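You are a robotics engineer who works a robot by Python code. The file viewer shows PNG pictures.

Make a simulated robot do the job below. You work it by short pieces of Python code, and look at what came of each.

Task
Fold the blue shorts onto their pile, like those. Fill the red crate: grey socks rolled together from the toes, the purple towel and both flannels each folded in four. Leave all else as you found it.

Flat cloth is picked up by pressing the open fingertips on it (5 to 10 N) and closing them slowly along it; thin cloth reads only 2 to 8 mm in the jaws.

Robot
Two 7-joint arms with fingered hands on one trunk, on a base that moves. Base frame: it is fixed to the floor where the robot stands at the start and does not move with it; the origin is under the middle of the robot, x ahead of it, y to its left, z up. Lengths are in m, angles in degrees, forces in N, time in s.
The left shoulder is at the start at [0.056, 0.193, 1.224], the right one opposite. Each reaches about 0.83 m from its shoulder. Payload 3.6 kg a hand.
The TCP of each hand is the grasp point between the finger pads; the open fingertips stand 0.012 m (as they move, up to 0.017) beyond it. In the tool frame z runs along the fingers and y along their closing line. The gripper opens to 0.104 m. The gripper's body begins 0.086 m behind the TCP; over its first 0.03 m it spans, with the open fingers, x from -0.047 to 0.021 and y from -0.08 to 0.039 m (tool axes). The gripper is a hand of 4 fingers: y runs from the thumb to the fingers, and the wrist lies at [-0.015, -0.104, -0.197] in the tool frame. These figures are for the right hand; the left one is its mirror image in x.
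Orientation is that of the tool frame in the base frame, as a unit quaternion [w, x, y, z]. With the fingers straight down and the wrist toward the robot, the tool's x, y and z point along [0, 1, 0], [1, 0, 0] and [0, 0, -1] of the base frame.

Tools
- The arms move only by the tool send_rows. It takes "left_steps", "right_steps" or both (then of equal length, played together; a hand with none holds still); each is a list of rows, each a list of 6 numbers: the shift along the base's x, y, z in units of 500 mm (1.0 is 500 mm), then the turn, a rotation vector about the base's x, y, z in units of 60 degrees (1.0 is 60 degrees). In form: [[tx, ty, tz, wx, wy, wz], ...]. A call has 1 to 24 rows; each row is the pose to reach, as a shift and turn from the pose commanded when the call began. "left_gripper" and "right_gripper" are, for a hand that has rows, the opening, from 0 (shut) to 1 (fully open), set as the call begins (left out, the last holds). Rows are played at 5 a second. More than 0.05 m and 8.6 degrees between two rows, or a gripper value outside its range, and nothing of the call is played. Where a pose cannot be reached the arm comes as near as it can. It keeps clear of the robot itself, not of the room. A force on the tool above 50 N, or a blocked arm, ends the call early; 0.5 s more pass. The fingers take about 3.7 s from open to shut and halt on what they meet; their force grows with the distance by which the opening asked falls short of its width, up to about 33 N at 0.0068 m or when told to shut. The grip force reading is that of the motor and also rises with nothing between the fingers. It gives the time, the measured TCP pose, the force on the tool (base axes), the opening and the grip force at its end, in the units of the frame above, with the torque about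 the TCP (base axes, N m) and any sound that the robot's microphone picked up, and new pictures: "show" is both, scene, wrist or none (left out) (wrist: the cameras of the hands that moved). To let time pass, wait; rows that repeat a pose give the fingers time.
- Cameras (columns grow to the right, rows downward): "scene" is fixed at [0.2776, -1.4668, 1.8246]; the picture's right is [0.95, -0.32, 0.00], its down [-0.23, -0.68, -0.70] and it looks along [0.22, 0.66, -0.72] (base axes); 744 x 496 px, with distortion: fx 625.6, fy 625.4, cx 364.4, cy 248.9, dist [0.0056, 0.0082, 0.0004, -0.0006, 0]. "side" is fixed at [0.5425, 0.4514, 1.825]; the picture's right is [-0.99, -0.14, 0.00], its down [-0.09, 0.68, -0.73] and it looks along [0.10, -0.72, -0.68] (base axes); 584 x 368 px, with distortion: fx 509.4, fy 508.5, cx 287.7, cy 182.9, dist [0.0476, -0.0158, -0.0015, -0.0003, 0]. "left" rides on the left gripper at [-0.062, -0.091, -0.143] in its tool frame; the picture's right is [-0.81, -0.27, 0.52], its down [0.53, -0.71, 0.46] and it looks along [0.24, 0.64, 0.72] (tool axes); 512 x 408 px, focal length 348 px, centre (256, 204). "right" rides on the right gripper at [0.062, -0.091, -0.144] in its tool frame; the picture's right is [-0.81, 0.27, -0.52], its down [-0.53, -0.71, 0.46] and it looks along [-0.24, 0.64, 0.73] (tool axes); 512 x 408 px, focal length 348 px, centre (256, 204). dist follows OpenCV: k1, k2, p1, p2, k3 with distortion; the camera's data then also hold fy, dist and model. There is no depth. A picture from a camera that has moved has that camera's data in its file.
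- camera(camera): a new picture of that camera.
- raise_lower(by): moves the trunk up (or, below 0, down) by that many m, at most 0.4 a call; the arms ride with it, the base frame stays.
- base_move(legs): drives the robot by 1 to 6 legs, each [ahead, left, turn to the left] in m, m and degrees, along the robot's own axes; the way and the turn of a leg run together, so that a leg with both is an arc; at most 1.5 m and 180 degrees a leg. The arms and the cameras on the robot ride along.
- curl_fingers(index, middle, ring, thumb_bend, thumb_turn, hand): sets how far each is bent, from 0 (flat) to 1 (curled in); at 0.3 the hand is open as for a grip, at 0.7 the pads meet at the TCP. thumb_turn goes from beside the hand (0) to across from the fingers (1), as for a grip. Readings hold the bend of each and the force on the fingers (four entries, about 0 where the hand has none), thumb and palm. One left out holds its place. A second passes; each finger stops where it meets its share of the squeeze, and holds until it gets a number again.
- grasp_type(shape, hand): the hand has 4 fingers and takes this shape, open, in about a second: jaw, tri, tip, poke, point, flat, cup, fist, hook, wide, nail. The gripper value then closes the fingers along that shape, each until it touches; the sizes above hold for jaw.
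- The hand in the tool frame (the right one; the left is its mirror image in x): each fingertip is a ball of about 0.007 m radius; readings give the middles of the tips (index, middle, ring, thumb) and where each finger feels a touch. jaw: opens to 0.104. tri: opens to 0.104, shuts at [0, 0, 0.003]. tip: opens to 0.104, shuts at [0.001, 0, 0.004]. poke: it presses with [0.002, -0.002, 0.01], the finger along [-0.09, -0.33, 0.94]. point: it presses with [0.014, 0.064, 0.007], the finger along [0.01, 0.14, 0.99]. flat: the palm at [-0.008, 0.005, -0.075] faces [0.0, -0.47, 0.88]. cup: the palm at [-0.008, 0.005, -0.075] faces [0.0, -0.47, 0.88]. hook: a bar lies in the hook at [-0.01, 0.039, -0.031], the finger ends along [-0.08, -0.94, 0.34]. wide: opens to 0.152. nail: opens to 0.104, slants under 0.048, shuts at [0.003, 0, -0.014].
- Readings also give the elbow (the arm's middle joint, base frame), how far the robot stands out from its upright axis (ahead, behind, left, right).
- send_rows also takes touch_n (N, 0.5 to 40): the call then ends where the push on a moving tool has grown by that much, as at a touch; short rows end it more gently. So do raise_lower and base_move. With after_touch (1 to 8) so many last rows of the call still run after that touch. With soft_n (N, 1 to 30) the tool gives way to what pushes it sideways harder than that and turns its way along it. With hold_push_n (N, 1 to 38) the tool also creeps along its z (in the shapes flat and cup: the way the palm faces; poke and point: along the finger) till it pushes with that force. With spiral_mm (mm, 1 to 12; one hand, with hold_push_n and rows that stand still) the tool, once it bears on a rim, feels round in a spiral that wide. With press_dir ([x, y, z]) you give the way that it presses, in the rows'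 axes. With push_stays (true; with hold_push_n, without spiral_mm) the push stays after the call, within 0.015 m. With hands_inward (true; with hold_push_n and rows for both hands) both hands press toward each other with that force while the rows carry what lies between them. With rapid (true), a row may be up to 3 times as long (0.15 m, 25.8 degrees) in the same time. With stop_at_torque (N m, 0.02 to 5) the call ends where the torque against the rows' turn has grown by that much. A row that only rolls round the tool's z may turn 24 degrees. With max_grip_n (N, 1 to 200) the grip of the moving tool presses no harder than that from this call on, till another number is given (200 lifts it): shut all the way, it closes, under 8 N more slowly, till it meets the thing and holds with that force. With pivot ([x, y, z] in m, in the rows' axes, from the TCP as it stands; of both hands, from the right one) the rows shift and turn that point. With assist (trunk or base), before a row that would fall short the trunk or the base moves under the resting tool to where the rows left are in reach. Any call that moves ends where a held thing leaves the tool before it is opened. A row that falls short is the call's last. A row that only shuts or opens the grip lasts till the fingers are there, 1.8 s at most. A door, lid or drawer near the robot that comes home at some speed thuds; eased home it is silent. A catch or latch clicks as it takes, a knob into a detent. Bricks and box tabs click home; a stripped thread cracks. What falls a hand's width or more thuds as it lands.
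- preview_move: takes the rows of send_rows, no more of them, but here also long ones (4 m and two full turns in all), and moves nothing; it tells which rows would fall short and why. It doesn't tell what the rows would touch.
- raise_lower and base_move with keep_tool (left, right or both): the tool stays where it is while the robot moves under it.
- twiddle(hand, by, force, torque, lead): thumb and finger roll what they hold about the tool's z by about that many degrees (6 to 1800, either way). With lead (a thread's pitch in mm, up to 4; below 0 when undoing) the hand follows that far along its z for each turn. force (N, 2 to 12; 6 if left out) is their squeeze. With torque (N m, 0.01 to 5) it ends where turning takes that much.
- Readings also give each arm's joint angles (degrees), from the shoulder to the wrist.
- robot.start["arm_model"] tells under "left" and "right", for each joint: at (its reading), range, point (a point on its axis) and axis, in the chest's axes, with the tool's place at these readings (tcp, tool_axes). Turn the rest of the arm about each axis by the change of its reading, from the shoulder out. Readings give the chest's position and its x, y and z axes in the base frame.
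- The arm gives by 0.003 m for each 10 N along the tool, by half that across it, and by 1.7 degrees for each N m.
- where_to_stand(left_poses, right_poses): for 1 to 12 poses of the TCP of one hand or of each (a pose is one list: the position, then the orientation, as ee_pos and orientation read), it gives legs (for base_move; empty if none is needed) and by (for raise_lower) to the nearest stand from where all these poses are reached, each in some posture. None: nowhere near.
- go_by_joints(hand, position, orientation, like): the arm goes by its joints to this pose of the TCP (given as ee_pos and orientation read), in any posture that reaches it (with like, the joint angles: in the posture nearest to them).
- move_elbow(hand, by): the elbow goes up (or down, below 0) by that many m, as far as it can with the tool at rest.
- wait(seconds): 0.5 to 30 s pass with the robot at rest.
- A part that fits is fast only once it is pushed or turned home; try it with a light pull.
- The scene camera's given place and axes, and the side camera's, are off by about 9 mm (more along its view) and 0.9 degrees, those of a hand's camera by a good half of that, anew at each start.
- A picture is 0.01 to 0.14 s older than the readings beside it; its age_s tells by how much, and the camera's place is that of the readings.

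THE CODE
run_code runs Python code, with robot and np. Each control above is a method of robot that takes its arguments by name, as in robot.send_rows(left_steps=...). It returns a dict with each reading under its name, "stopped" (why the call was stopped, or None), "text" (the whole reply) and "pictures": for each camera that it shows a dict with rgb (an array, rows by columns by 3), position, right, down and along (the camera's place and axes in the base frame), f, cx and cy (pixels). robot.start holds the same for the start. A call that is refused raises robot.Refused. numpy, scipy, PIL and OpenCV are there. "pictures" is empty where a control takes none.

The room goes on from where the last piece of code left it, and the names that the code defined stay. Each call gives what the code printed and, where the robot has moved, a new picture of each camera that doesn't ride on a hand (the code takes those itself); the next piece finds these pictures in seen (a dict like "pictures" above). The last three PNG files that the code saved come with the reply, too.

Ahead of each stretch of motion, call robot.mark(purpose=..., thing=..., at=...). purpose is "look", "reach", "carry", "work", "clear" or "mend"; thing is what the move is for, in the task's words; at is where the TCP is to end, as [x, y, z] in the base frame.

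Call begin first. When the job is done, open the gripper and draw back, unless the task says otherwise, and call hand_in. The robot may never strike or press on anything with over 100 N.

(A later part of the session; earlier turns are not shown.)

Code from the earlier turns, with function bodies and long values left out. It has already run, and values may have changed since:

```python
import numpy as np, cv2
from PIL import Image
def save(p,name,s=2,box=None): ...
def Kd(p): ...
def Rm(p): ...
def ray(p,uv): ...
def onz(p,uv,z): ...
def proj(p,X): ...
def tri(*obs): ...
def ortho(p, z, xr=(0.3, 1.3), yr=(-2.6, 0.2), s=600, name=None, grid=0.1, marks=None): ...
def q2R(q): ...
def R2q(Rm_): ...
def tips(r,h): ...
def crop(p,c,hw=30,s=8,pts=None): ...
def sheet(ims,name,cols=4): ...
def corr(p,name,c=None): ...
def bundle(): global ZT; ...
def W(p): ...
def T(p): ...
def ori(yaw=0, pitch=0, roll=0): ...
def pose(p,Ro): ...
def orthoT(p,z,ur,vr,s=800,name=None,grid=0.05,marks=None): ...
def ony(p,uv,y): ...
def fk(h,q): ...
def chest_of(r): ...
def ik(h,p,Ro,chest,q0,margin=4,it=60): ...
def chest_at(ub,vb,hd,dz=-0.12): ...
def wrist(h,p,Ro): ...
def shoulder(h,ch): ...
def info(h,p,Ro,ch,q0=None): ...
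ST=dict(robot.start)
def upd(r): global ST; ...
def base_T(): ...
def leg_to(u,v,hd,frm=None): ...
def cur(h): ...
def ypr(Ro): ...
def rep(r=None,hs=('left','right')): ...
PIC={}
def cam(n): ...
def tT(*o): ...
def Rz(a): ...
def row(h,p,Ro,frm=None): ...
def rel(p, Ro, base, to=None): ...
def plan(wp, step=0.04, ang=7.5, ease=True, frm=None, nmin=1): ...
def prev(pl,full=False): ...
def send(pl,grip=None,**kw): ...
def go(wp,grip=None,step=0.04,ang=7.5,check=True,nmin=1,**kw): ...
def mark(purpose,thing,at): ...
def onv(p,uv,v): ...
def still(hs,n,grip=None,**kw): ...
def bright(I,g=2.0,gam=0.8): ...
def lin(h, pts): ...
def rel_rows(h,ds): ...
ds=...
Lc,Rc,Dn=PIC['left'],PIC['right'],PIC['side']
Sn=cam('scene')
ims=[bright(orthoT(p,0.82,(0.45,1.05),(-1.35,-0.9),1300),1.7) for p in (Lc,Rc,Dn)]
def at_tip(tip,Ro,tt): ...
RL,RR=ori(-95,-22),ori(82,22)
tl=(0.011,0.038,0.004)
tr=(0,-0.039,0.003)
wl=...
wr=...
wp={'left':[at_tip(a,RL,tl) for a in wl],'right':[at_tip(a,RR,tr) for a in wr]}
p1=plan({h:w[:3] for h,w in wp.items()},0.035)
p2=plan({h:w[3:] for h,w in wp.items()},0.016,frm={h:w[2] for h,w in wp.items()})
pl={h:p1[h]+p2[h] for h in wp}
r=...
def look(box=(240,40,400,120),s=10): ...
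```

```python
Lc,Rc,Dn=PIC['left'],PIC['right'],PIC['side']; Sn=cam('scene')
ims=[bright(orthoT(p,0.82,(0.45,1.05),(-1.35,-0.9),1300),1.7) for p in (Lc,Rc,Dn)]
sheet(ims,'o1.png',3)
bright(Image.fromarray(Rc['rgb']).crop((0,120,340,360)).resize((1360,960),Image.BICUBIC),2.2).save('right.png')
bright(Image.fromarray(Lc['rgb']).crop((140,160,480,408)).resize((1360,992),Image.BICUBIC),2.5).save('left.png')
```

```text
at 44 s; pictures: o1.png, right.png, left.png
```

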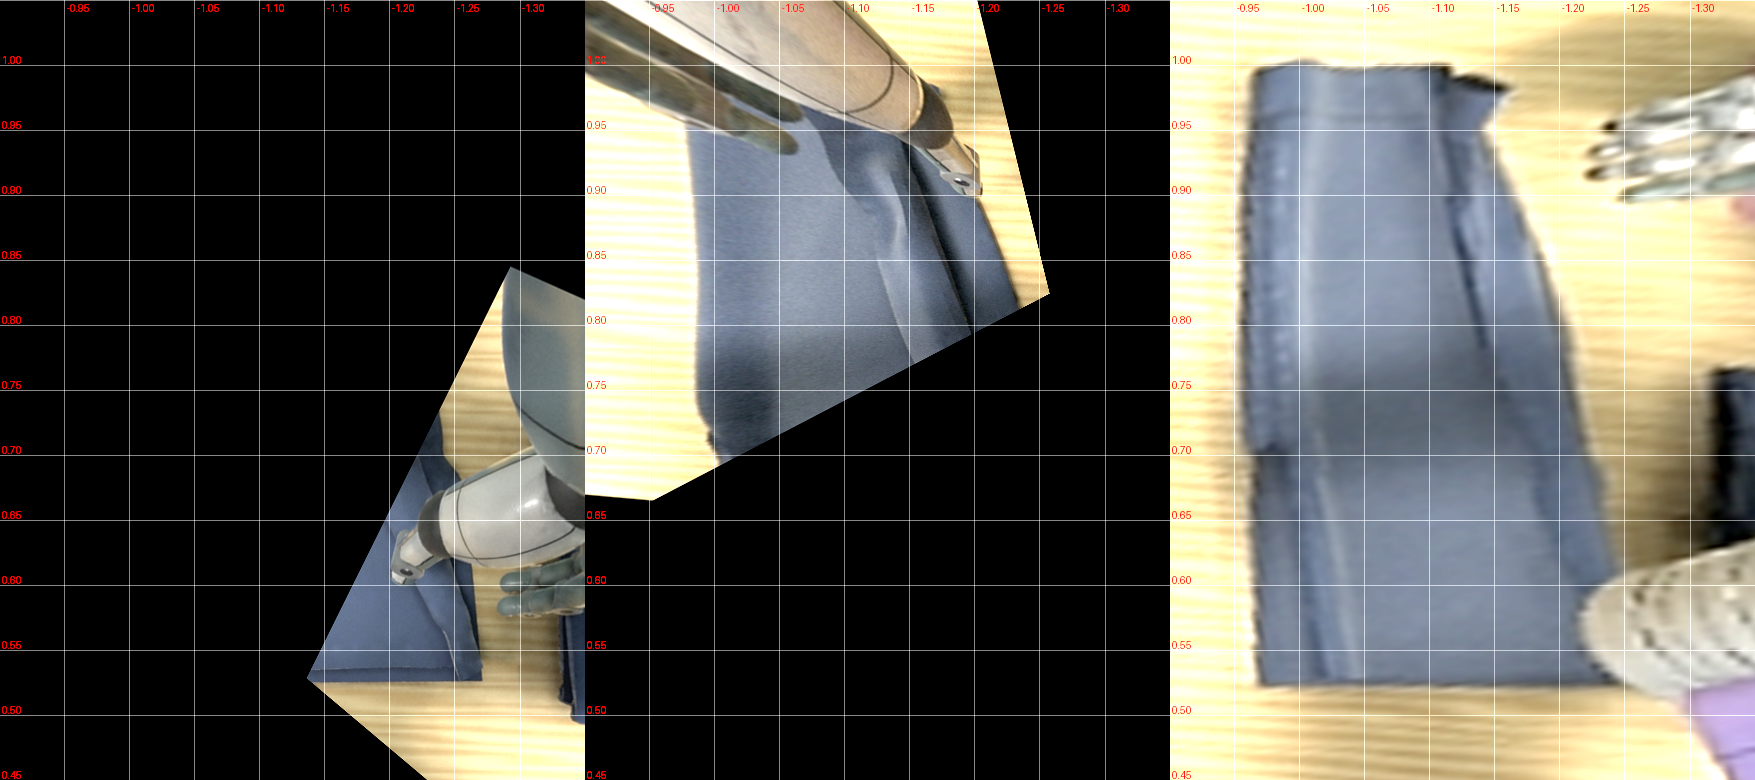

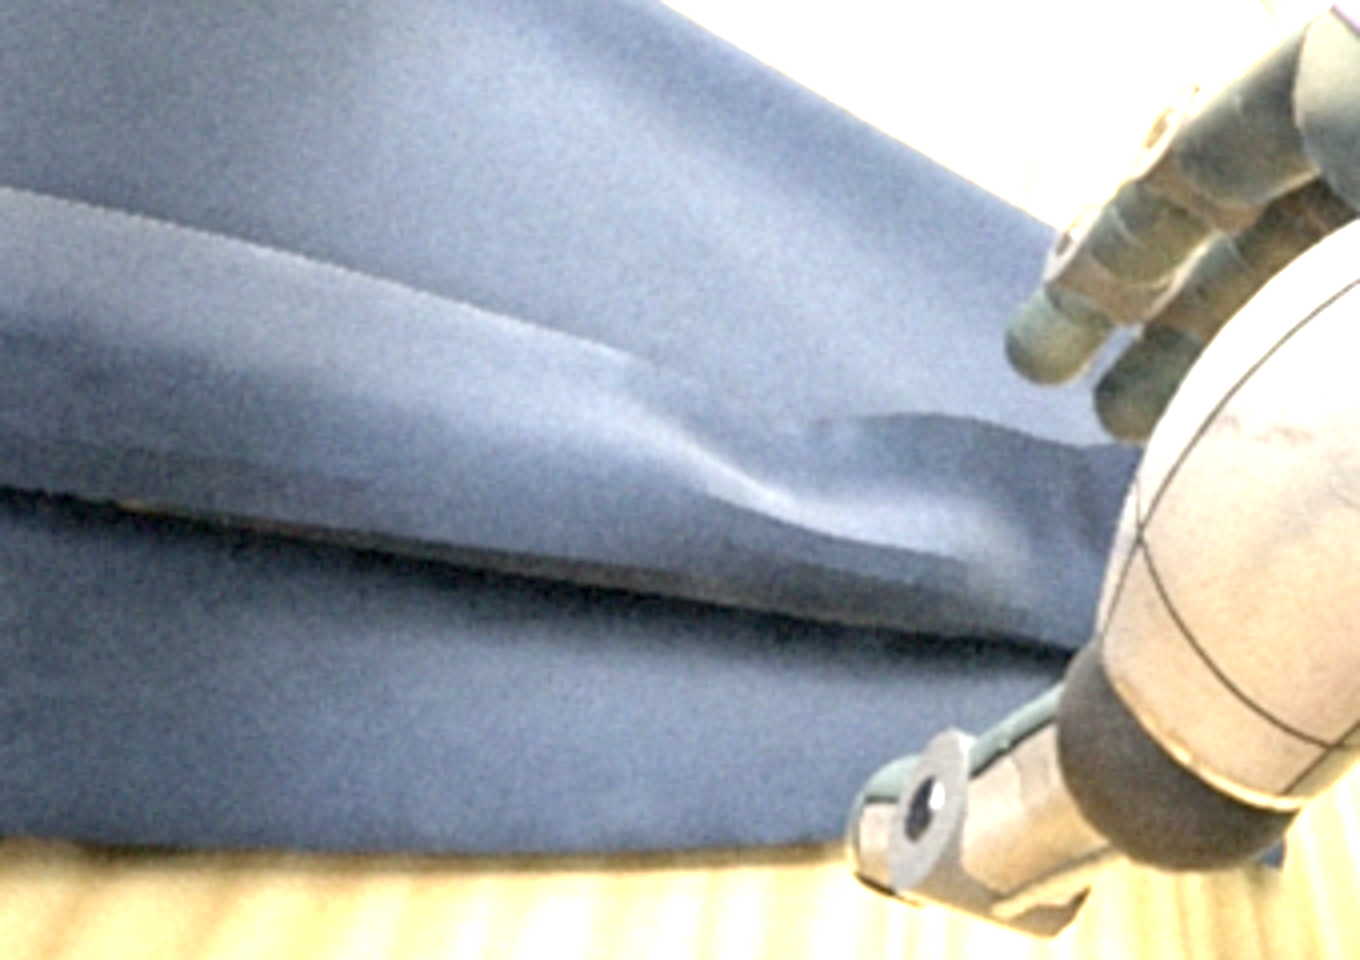

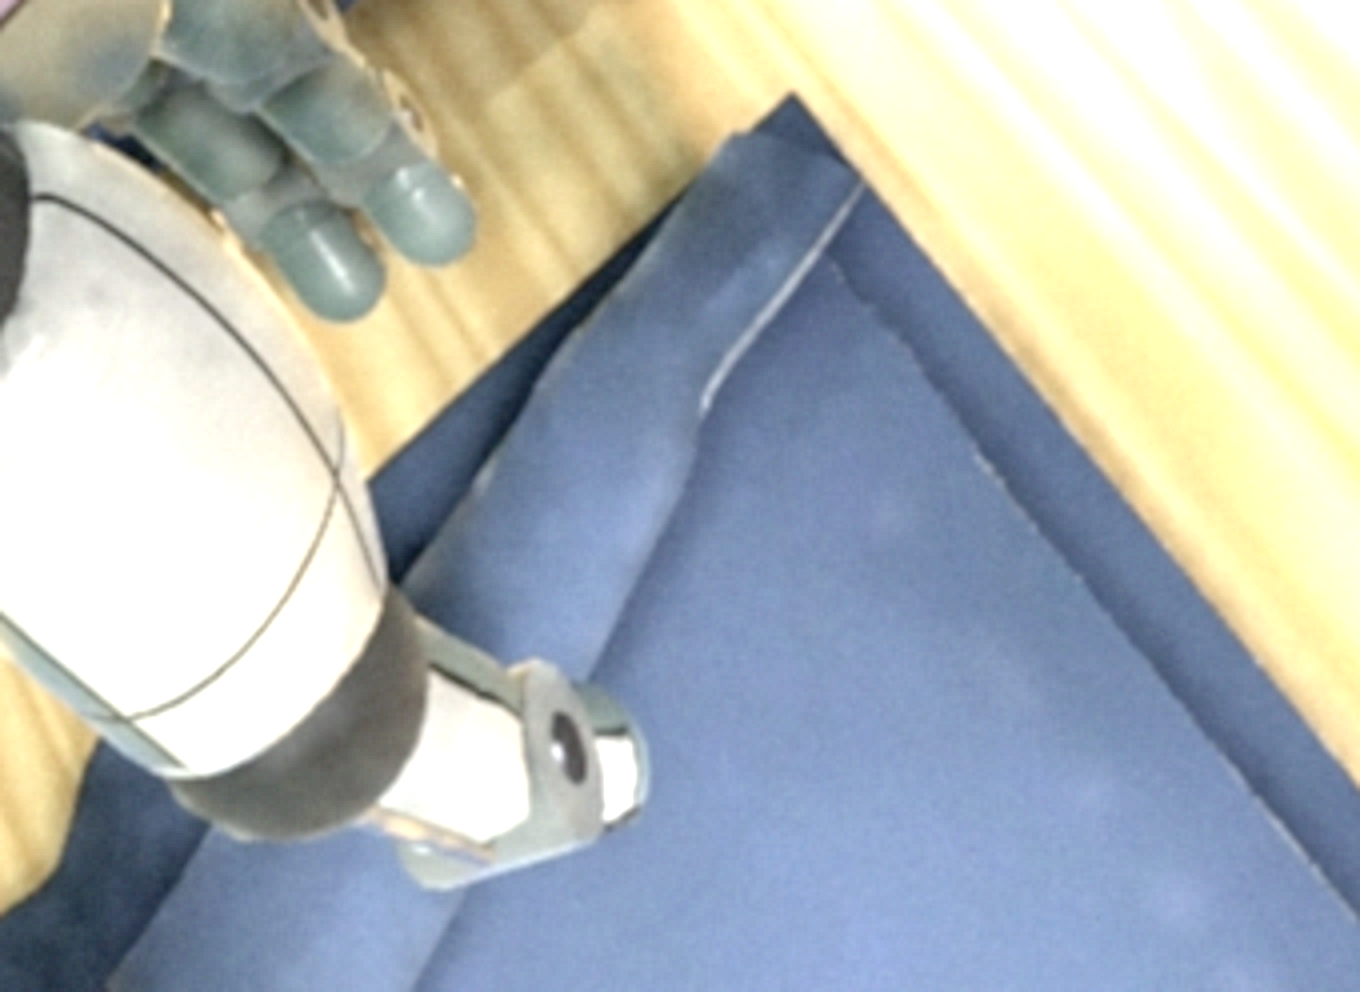

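```python
RL,RR=ori(-85,32),ori(92,-28); tl=(0,-0.0395,0.003); tr=(-0.003,0.038,0.004)
mark('mend','blue shorts',at_tip((0.885,-1.245,0.84),RR,tr)[0])
wl=[(0.665,-1.15,0.865),(0.672,-1.135,0.835),(0.674,-1.15,0.8155),(0.68,-1.21,0.8155),(0.686,-1.285,0.818),(0.686,-1.295,0.84)]
wr=[(0.855,-1.10,0.87),(0.85,-1.075,0.835),(0.852,-1.09,0.8155),(0.866,-1.15,0.8155),(0.882,-1.232,0.818),(0.885,-1.245,0.84)]
wp={'left':[at_tip(a,RL,tl) for a in wl],'right':[at_tip(a,RR,tr) for a in wr]}
wp['left'][0]=(wp['left'][0][0],ori(-87,22)); wp['right'][0]=(wp['right'][0][0],ori(90,-18))
p1=plan({h:w[:3] for h,w in wp.items()},0.04,8); p2=plan({h:w[3:] for h,w in wp.items()},0.016,frm={h:w[2] for h,w in wp.items()})
pl={h:p1[h]+p2[h] for h in wp}; print(len(pl['left']),prev(pl))
if 'every row' in prev(pl):
    r=send(pl); rep(r)
    look()
```

```text
21 every row is in reach
left p [ 0.6884 -1.3269  0.8628] ypr [-85.5  32.3   0.1] F [-0.4, 0.2, -0.1] w 0.0609 gf 0.0 ff [0.0, 0.0, 0.0, 0.0, 0.0, 0.0] q [89, -4, -87, 85, 106, -34, -52] elb [ 0.52 -0.9   0.98]
right p [ 0.8827 -1.2766  0.8611] ypr [ 91.9 -27.9   0. ] F [-0.4, 0.1, -0.4] w 0.0619 gf 0.1 ff [0.0, 0.0, 0.1, 0.1, 0.0, 0.1] q [72, 55, -30, 92, 70, -100, -43] elb [ 0.69 -1.47  1.01]
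base [ 0.289 -1.183 28.35 ] t 49.0
at 49 s; pictures: scene, side, right.png, left.png, side.png
```

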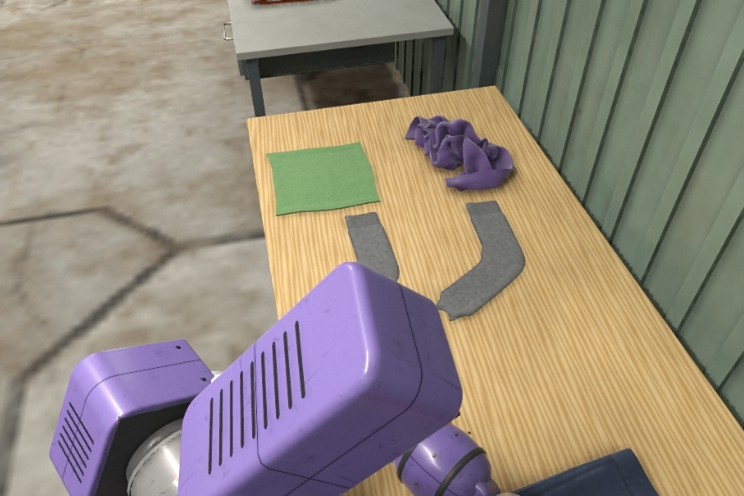

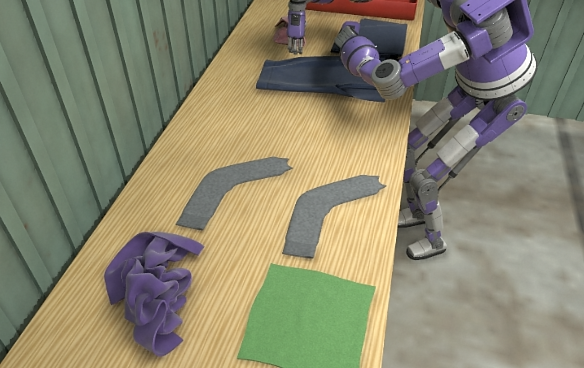

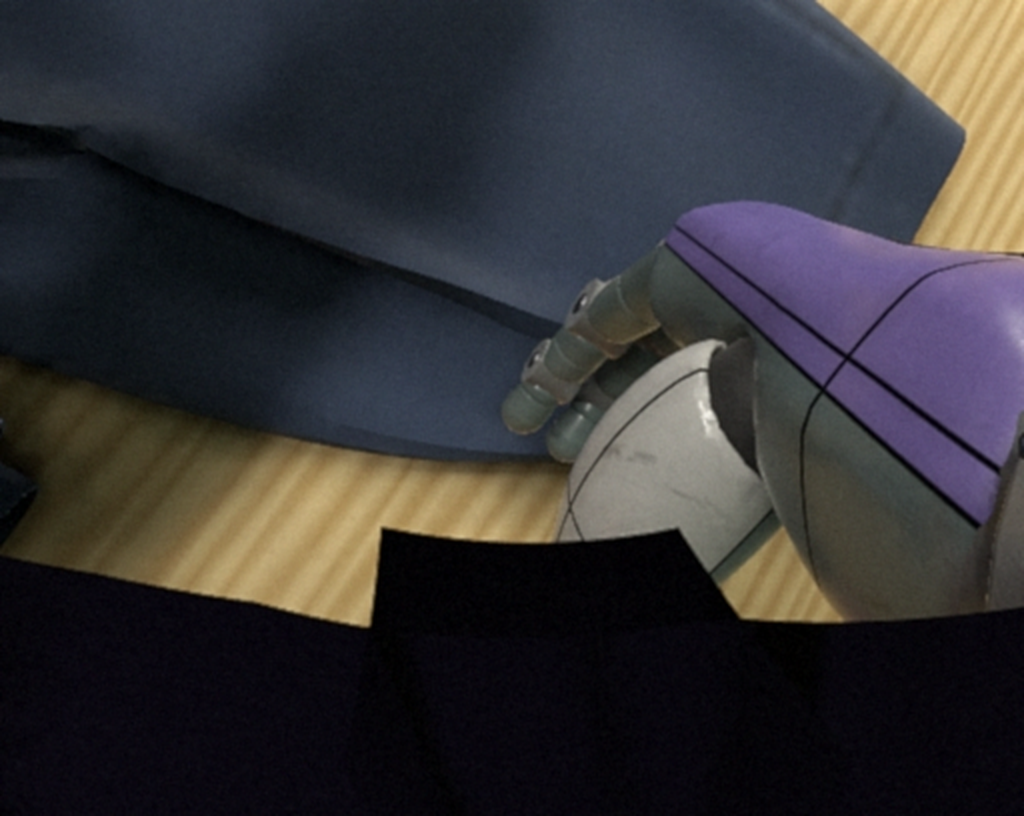

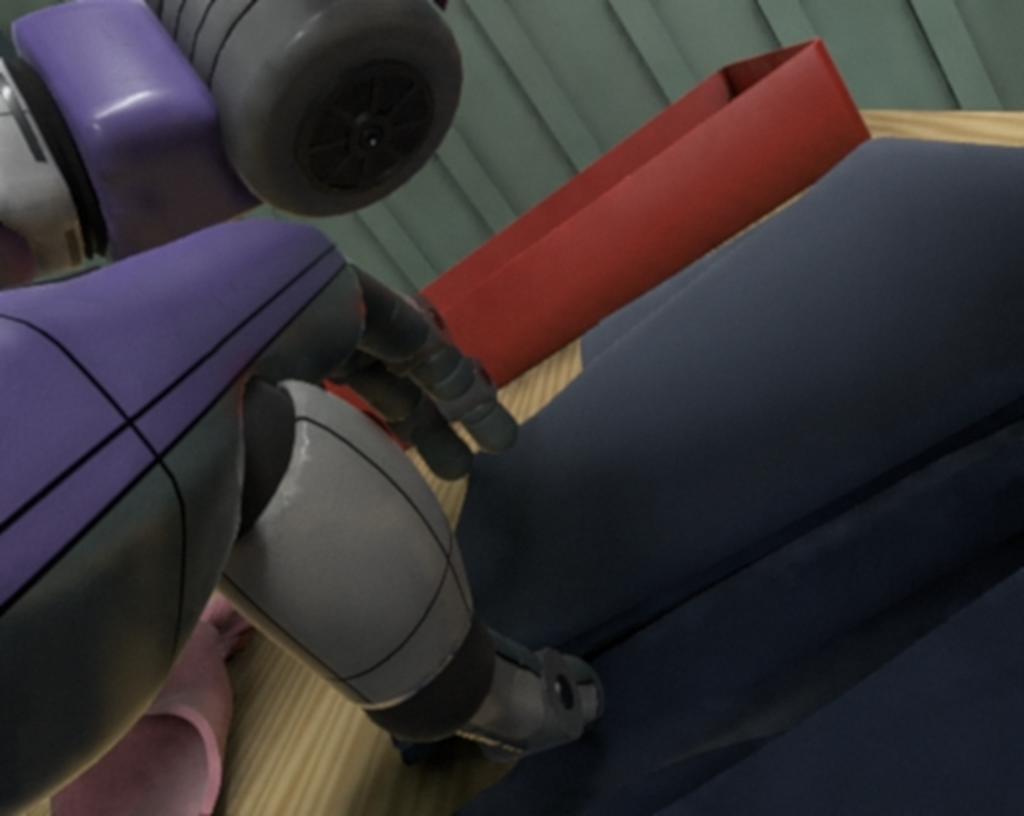

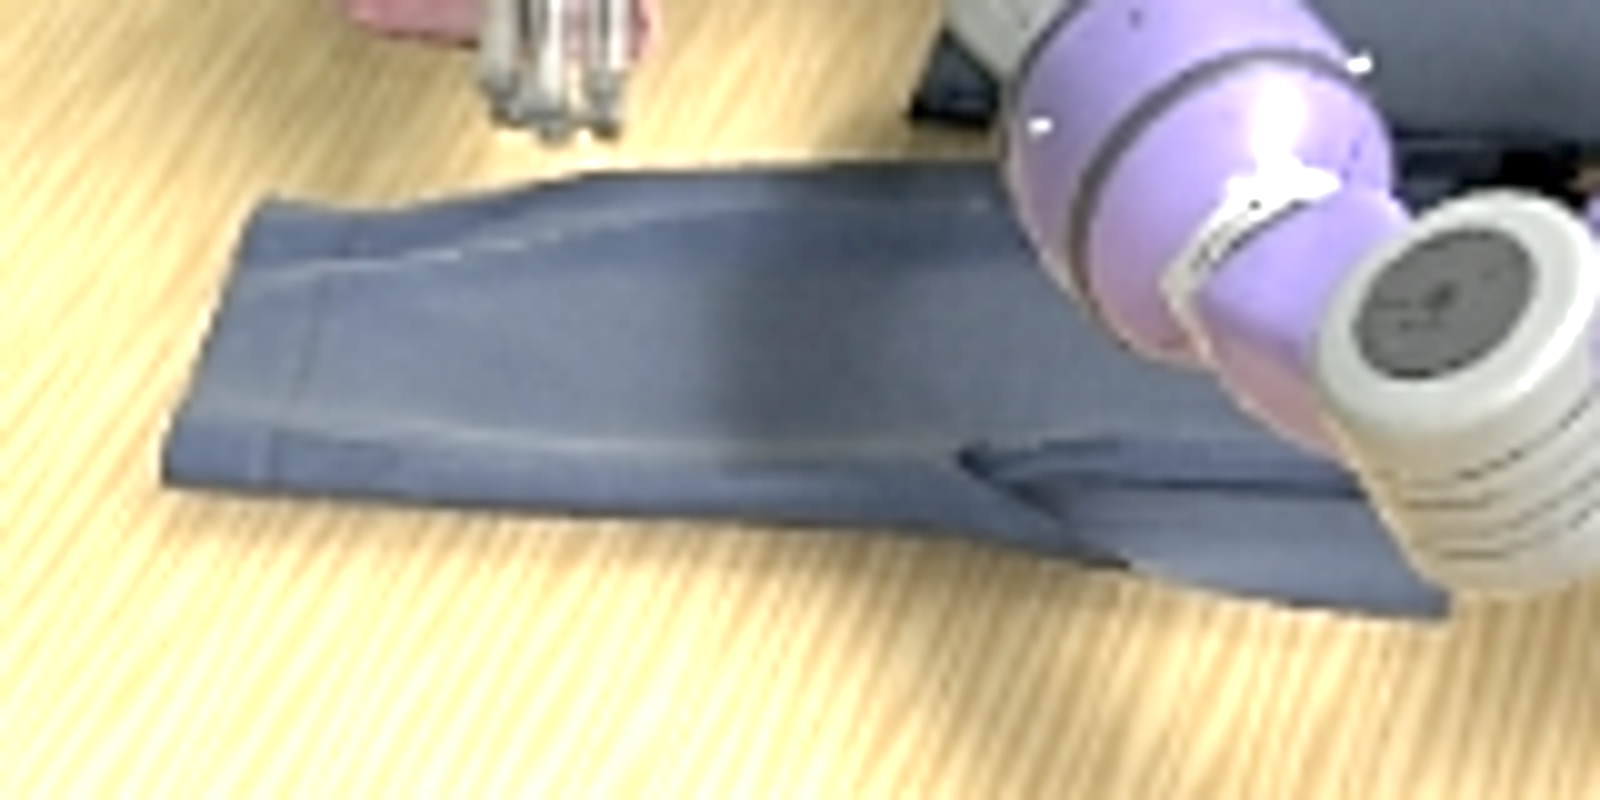

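```python
Lc,Rc,Dn=PIC['left'],PIC['right'],PIC['side']; Sn=cam('scene')
ims=[bright(orthoT(p,0.815,(0.45,1.05),(-1.4,-0.9),1200),1.7) for p in (Lc,Rc,Dn)]
sheet(ims,'o1.png',3)
bright(Image.fromarray(Rc['rgb']).resize((1280,1020),Image.BICUBIC),2.2).save('right.png')
bright(Image.fromarray(Lc['rgb']).resize((1280,1020),Image.BICUBIC),2.8).save('left.png')
```

```text
at 49 s; pictures: o1.png, right.png, left.png
```

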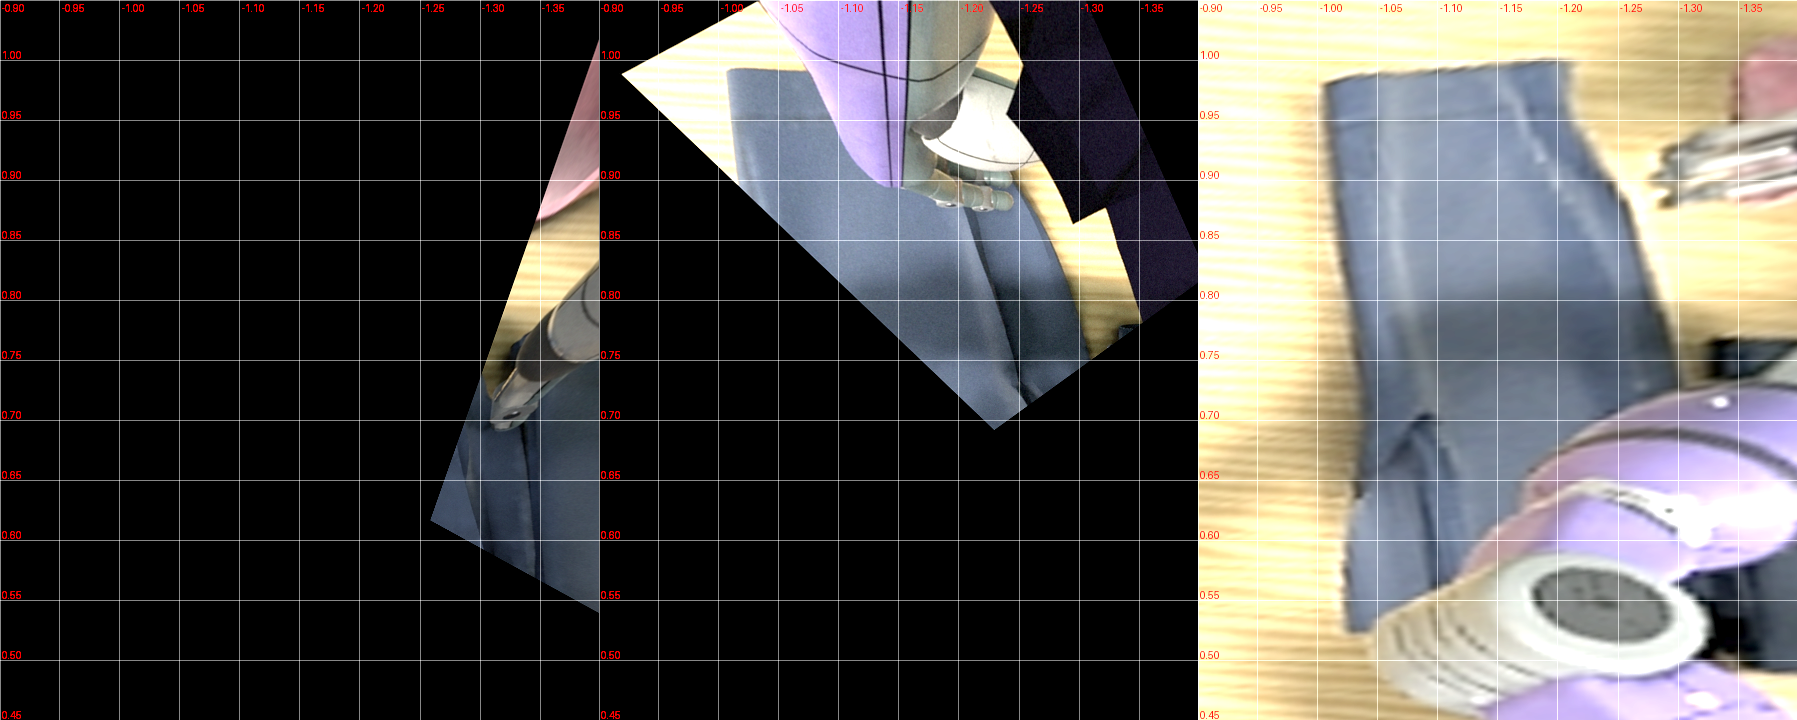

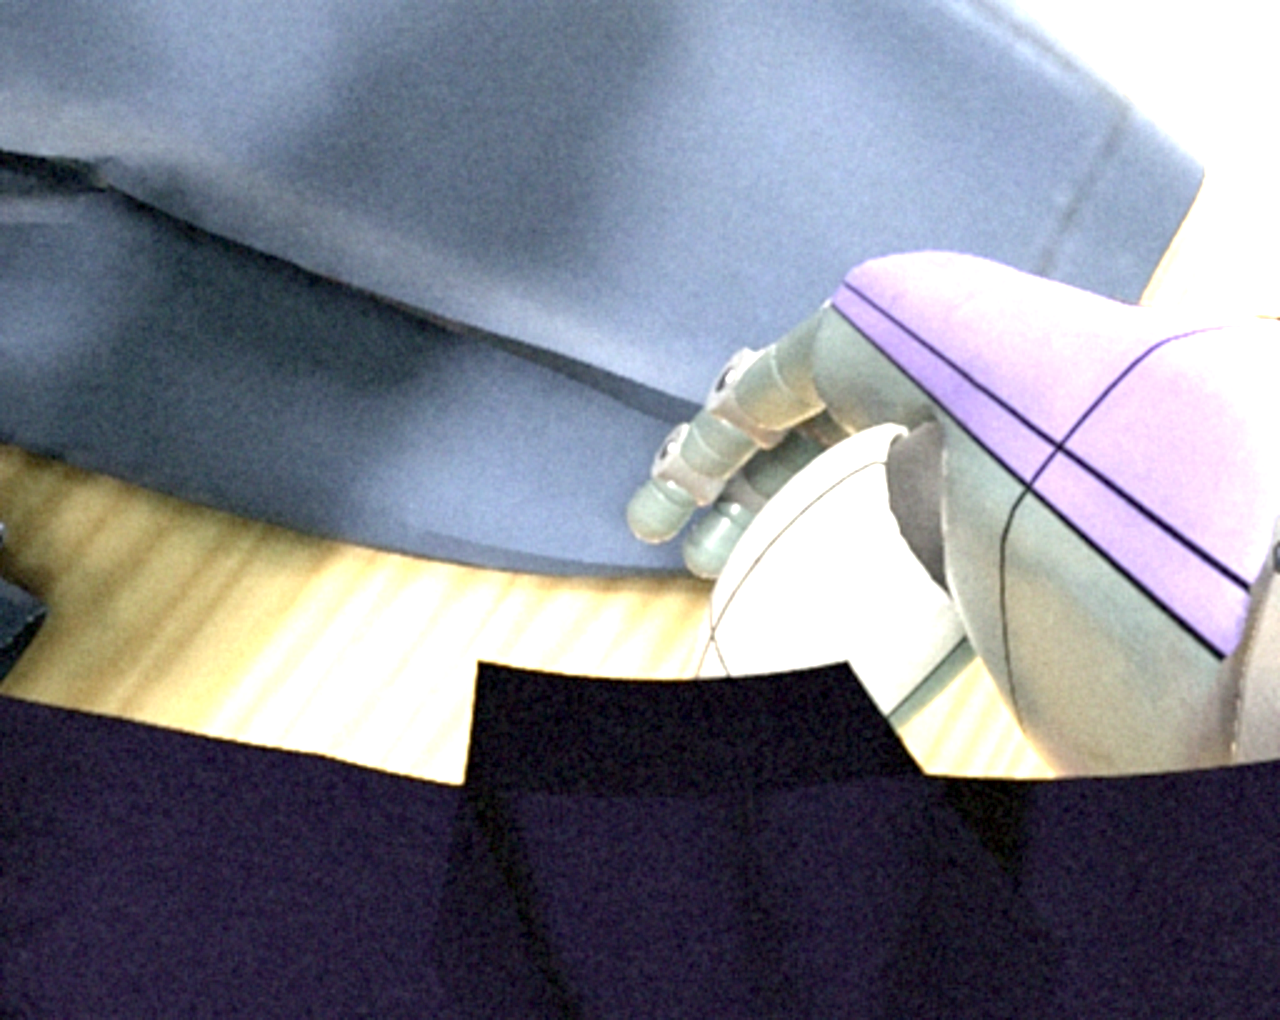

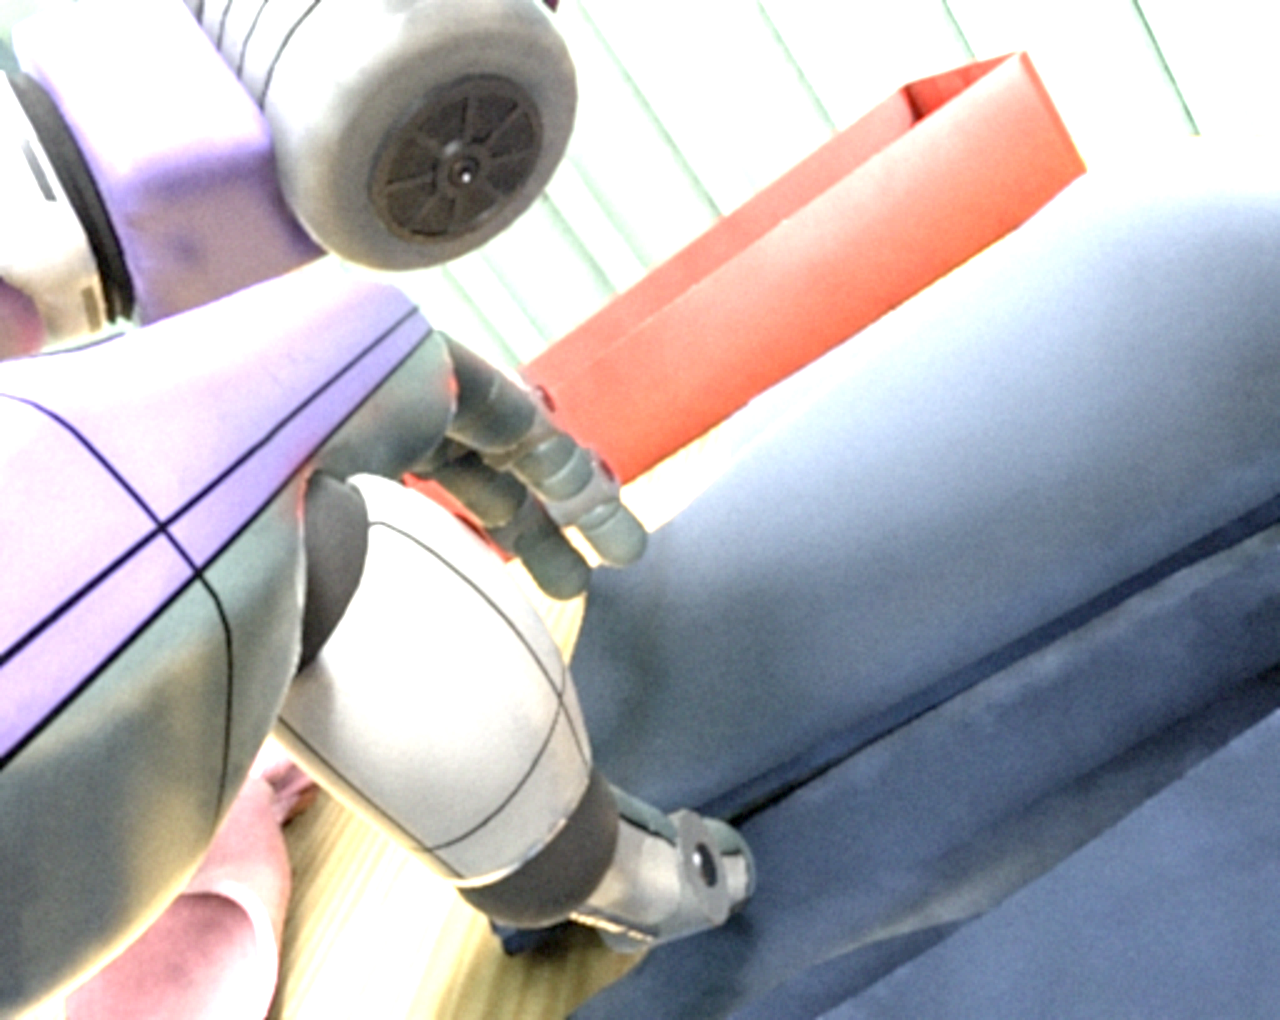

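```python
C=(0.15,-1.22,0)
pl_=rel((0.60,-1.03,1.02),ori(-10),C); pr=rel((0.60,-1.33,1.02),ori(10),C)
print(pl_[0],pr[0])
mark('reach','blue shorts',(0.60,-1.33,1.02))
r=go({'left':[((0.67,-1.25,0.93),ori(-70,20)),pl_],'right':[((0.87,-1.26,0.93),ori(80,-18)),pr]},step=0.045,ang=8.3)
r=upd(robot.base_move(legs=[leg_to(*C)])); rep(r)
look((240,30,420,120),9)
```

```text
[ 0.5953 -0.8017  1.02  ] [ 0.7377 -1.0657  1.02  ]
left p [ 0.5959 -0.8008  1.0209] ypr [18.5 -0.  -0.2] F [-0.5, -0.1, 0.1] w 0.0616 gf 0.1 ff [0.0, 0.1, 0.0, 0.0, 0.0, 0.0] q [125, 68, -78, 134, 72, -80, 57] elb [ 0.25 -0.67  1.16]
right p [ 0.7373 -1.0655  1.0206] ypr [38.4  0.1 -0.1] F [-0.4, -0.3, -0.5] w 0.0619 gf 0.1 ff [0.0, 0.1, 0.1, 0.0, 0.0, 0.1] q [103, 45, -53, 133, 61, -103, 63] elb [ 0.75 -1.39  1.09]
base [ 0.29  -1.183 28.35 ] t 52.6 
left p [ 0.6005 -1.0303  1.0204] ypr [-9.9 -0.   0. ] F [-0.1, 0.3, 0.5] w 0.0616 gf 0.1 ff [0.0, 0.0, 0.0, 0.0, 0.1, 0.1] q [125, 68, -78, 134, 72, -80, 57] elb [ 0.36 -0.75  1.16]
right p [ 0.6    -1.3301  1.0204] ypr [10.1 -0.  -0.2] F [-0.3, 0.0, -0.2] w 0.0619 gf 0.2 ff [0.0, 0.1, 0.0, 0.0, 0.0, 0.0] q [102, 45, -53, 133, 61, -103, 63] elb [ 0.45 -1.62  1.09]
base [ 0.146 -1.218 -0.15 ] t 54.7
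at 55 s; pictures: scene, side, right.png, left.png, side.png
```

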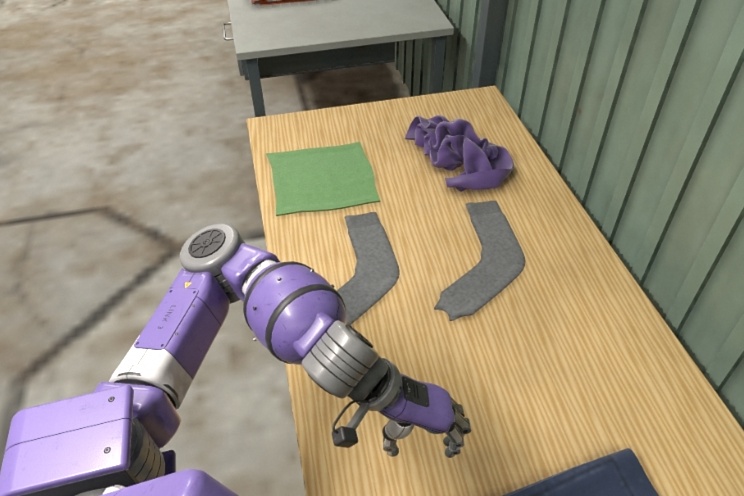

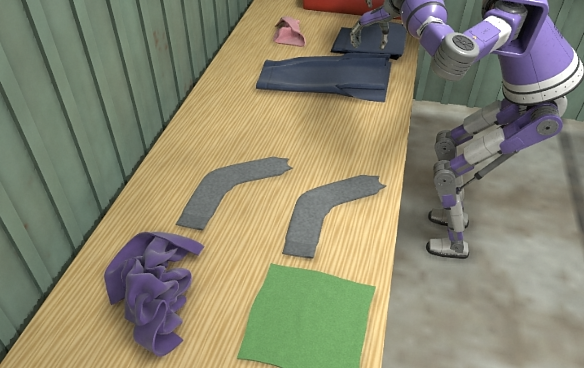

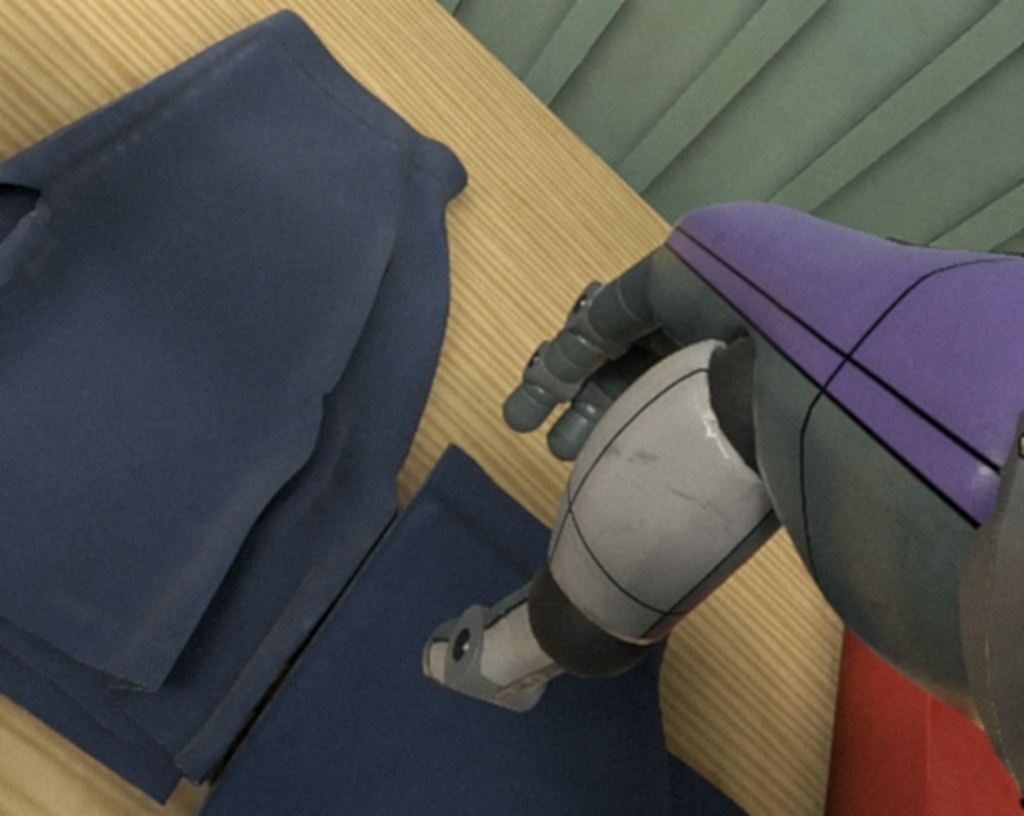

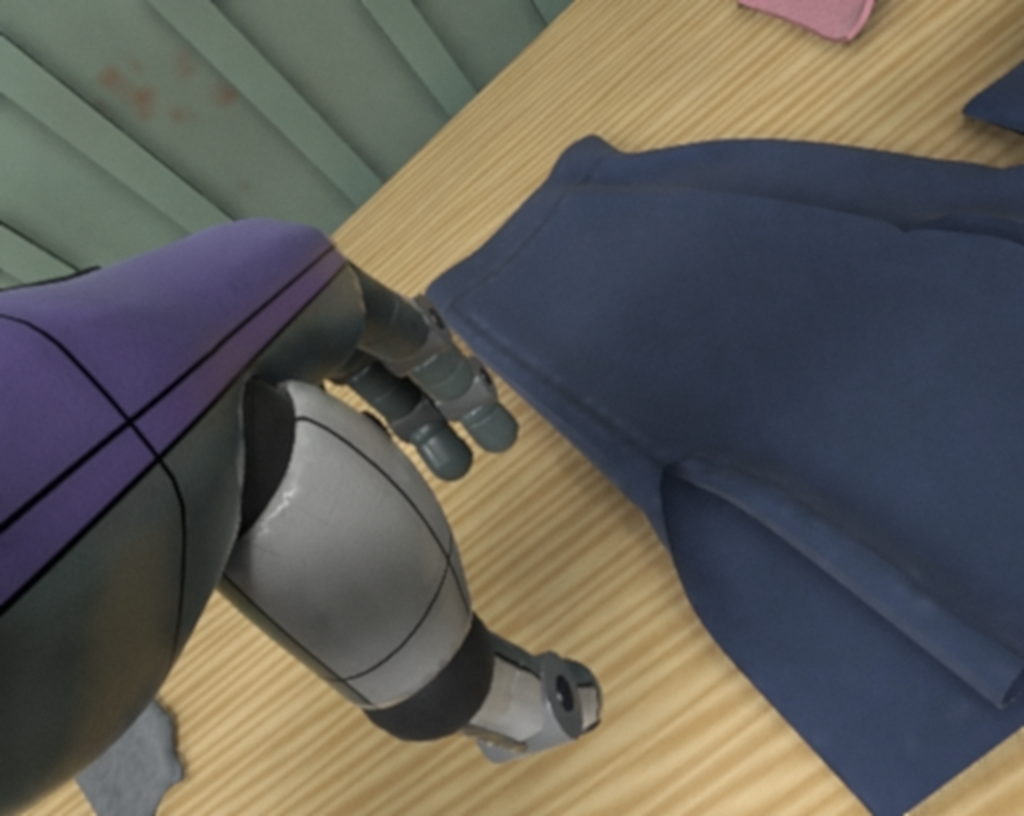

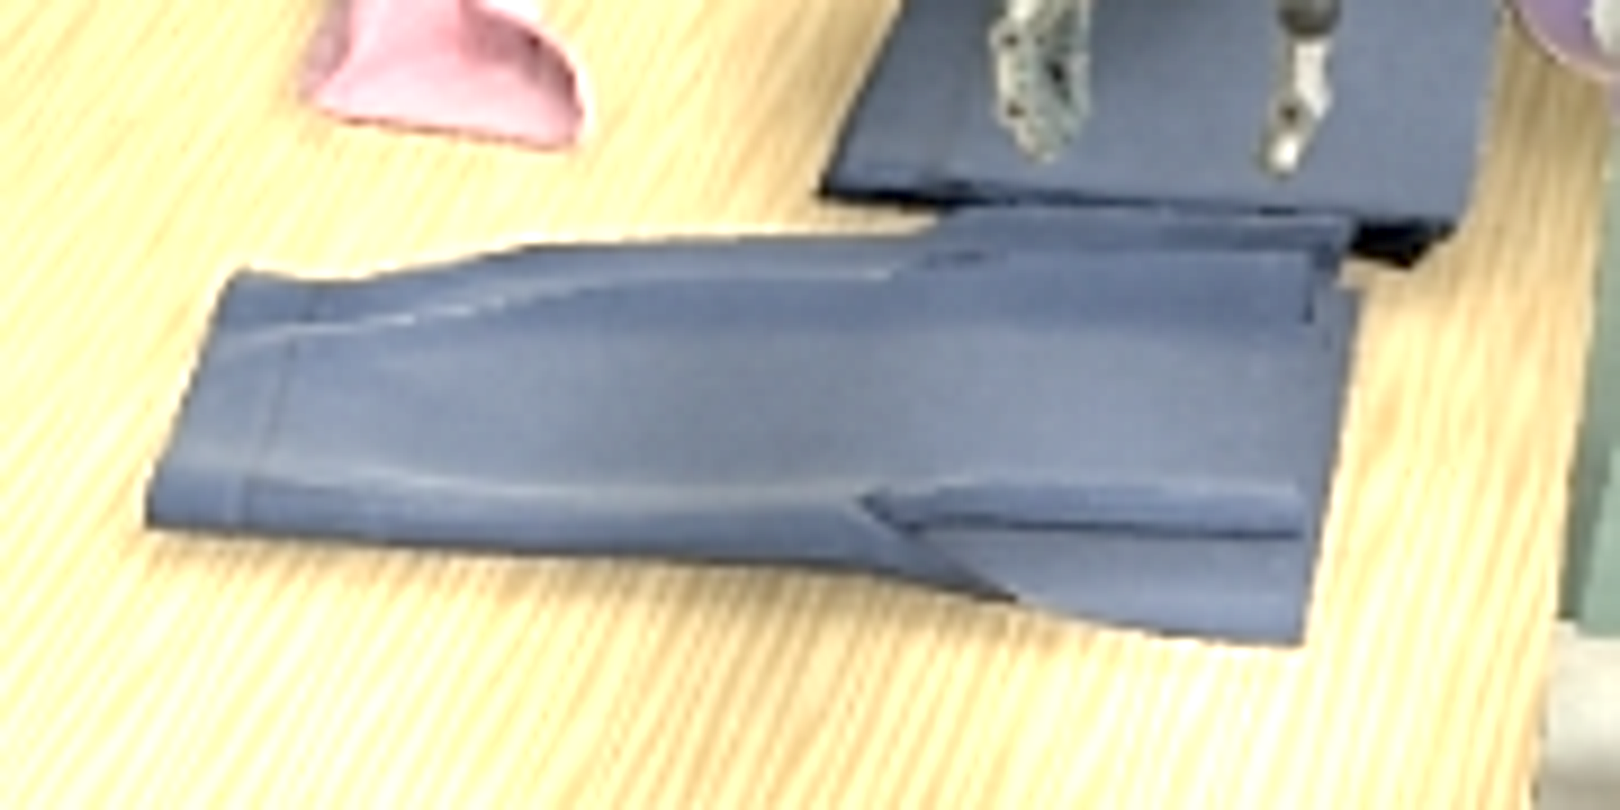

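```python
Lc,Rc,Dn=PIC['left'],PIC['right'],PIC['side']; Sn=cam('scene')
ims=[bright(orthoT(p,0.815,(0.47,1.05),(-1.42,-0.95),1700),2.0) for p in (Lc,Rc)]
sheet(ims,'o1.png',3)
bright(Image.fromarray(Rc['rgb']).crop((0,180,240,408)).resize((1440,1368),Image.BICUBIC),2.8).save('right.png')
bright(Image.fromarray(Lc['rgb']).crop((272,60,512,408)).resize((960,1392),Image.BICUBIC),2.5).save('left.png')
```

```text
at 55 s; pictures: o1.png, right.png, left.png
```

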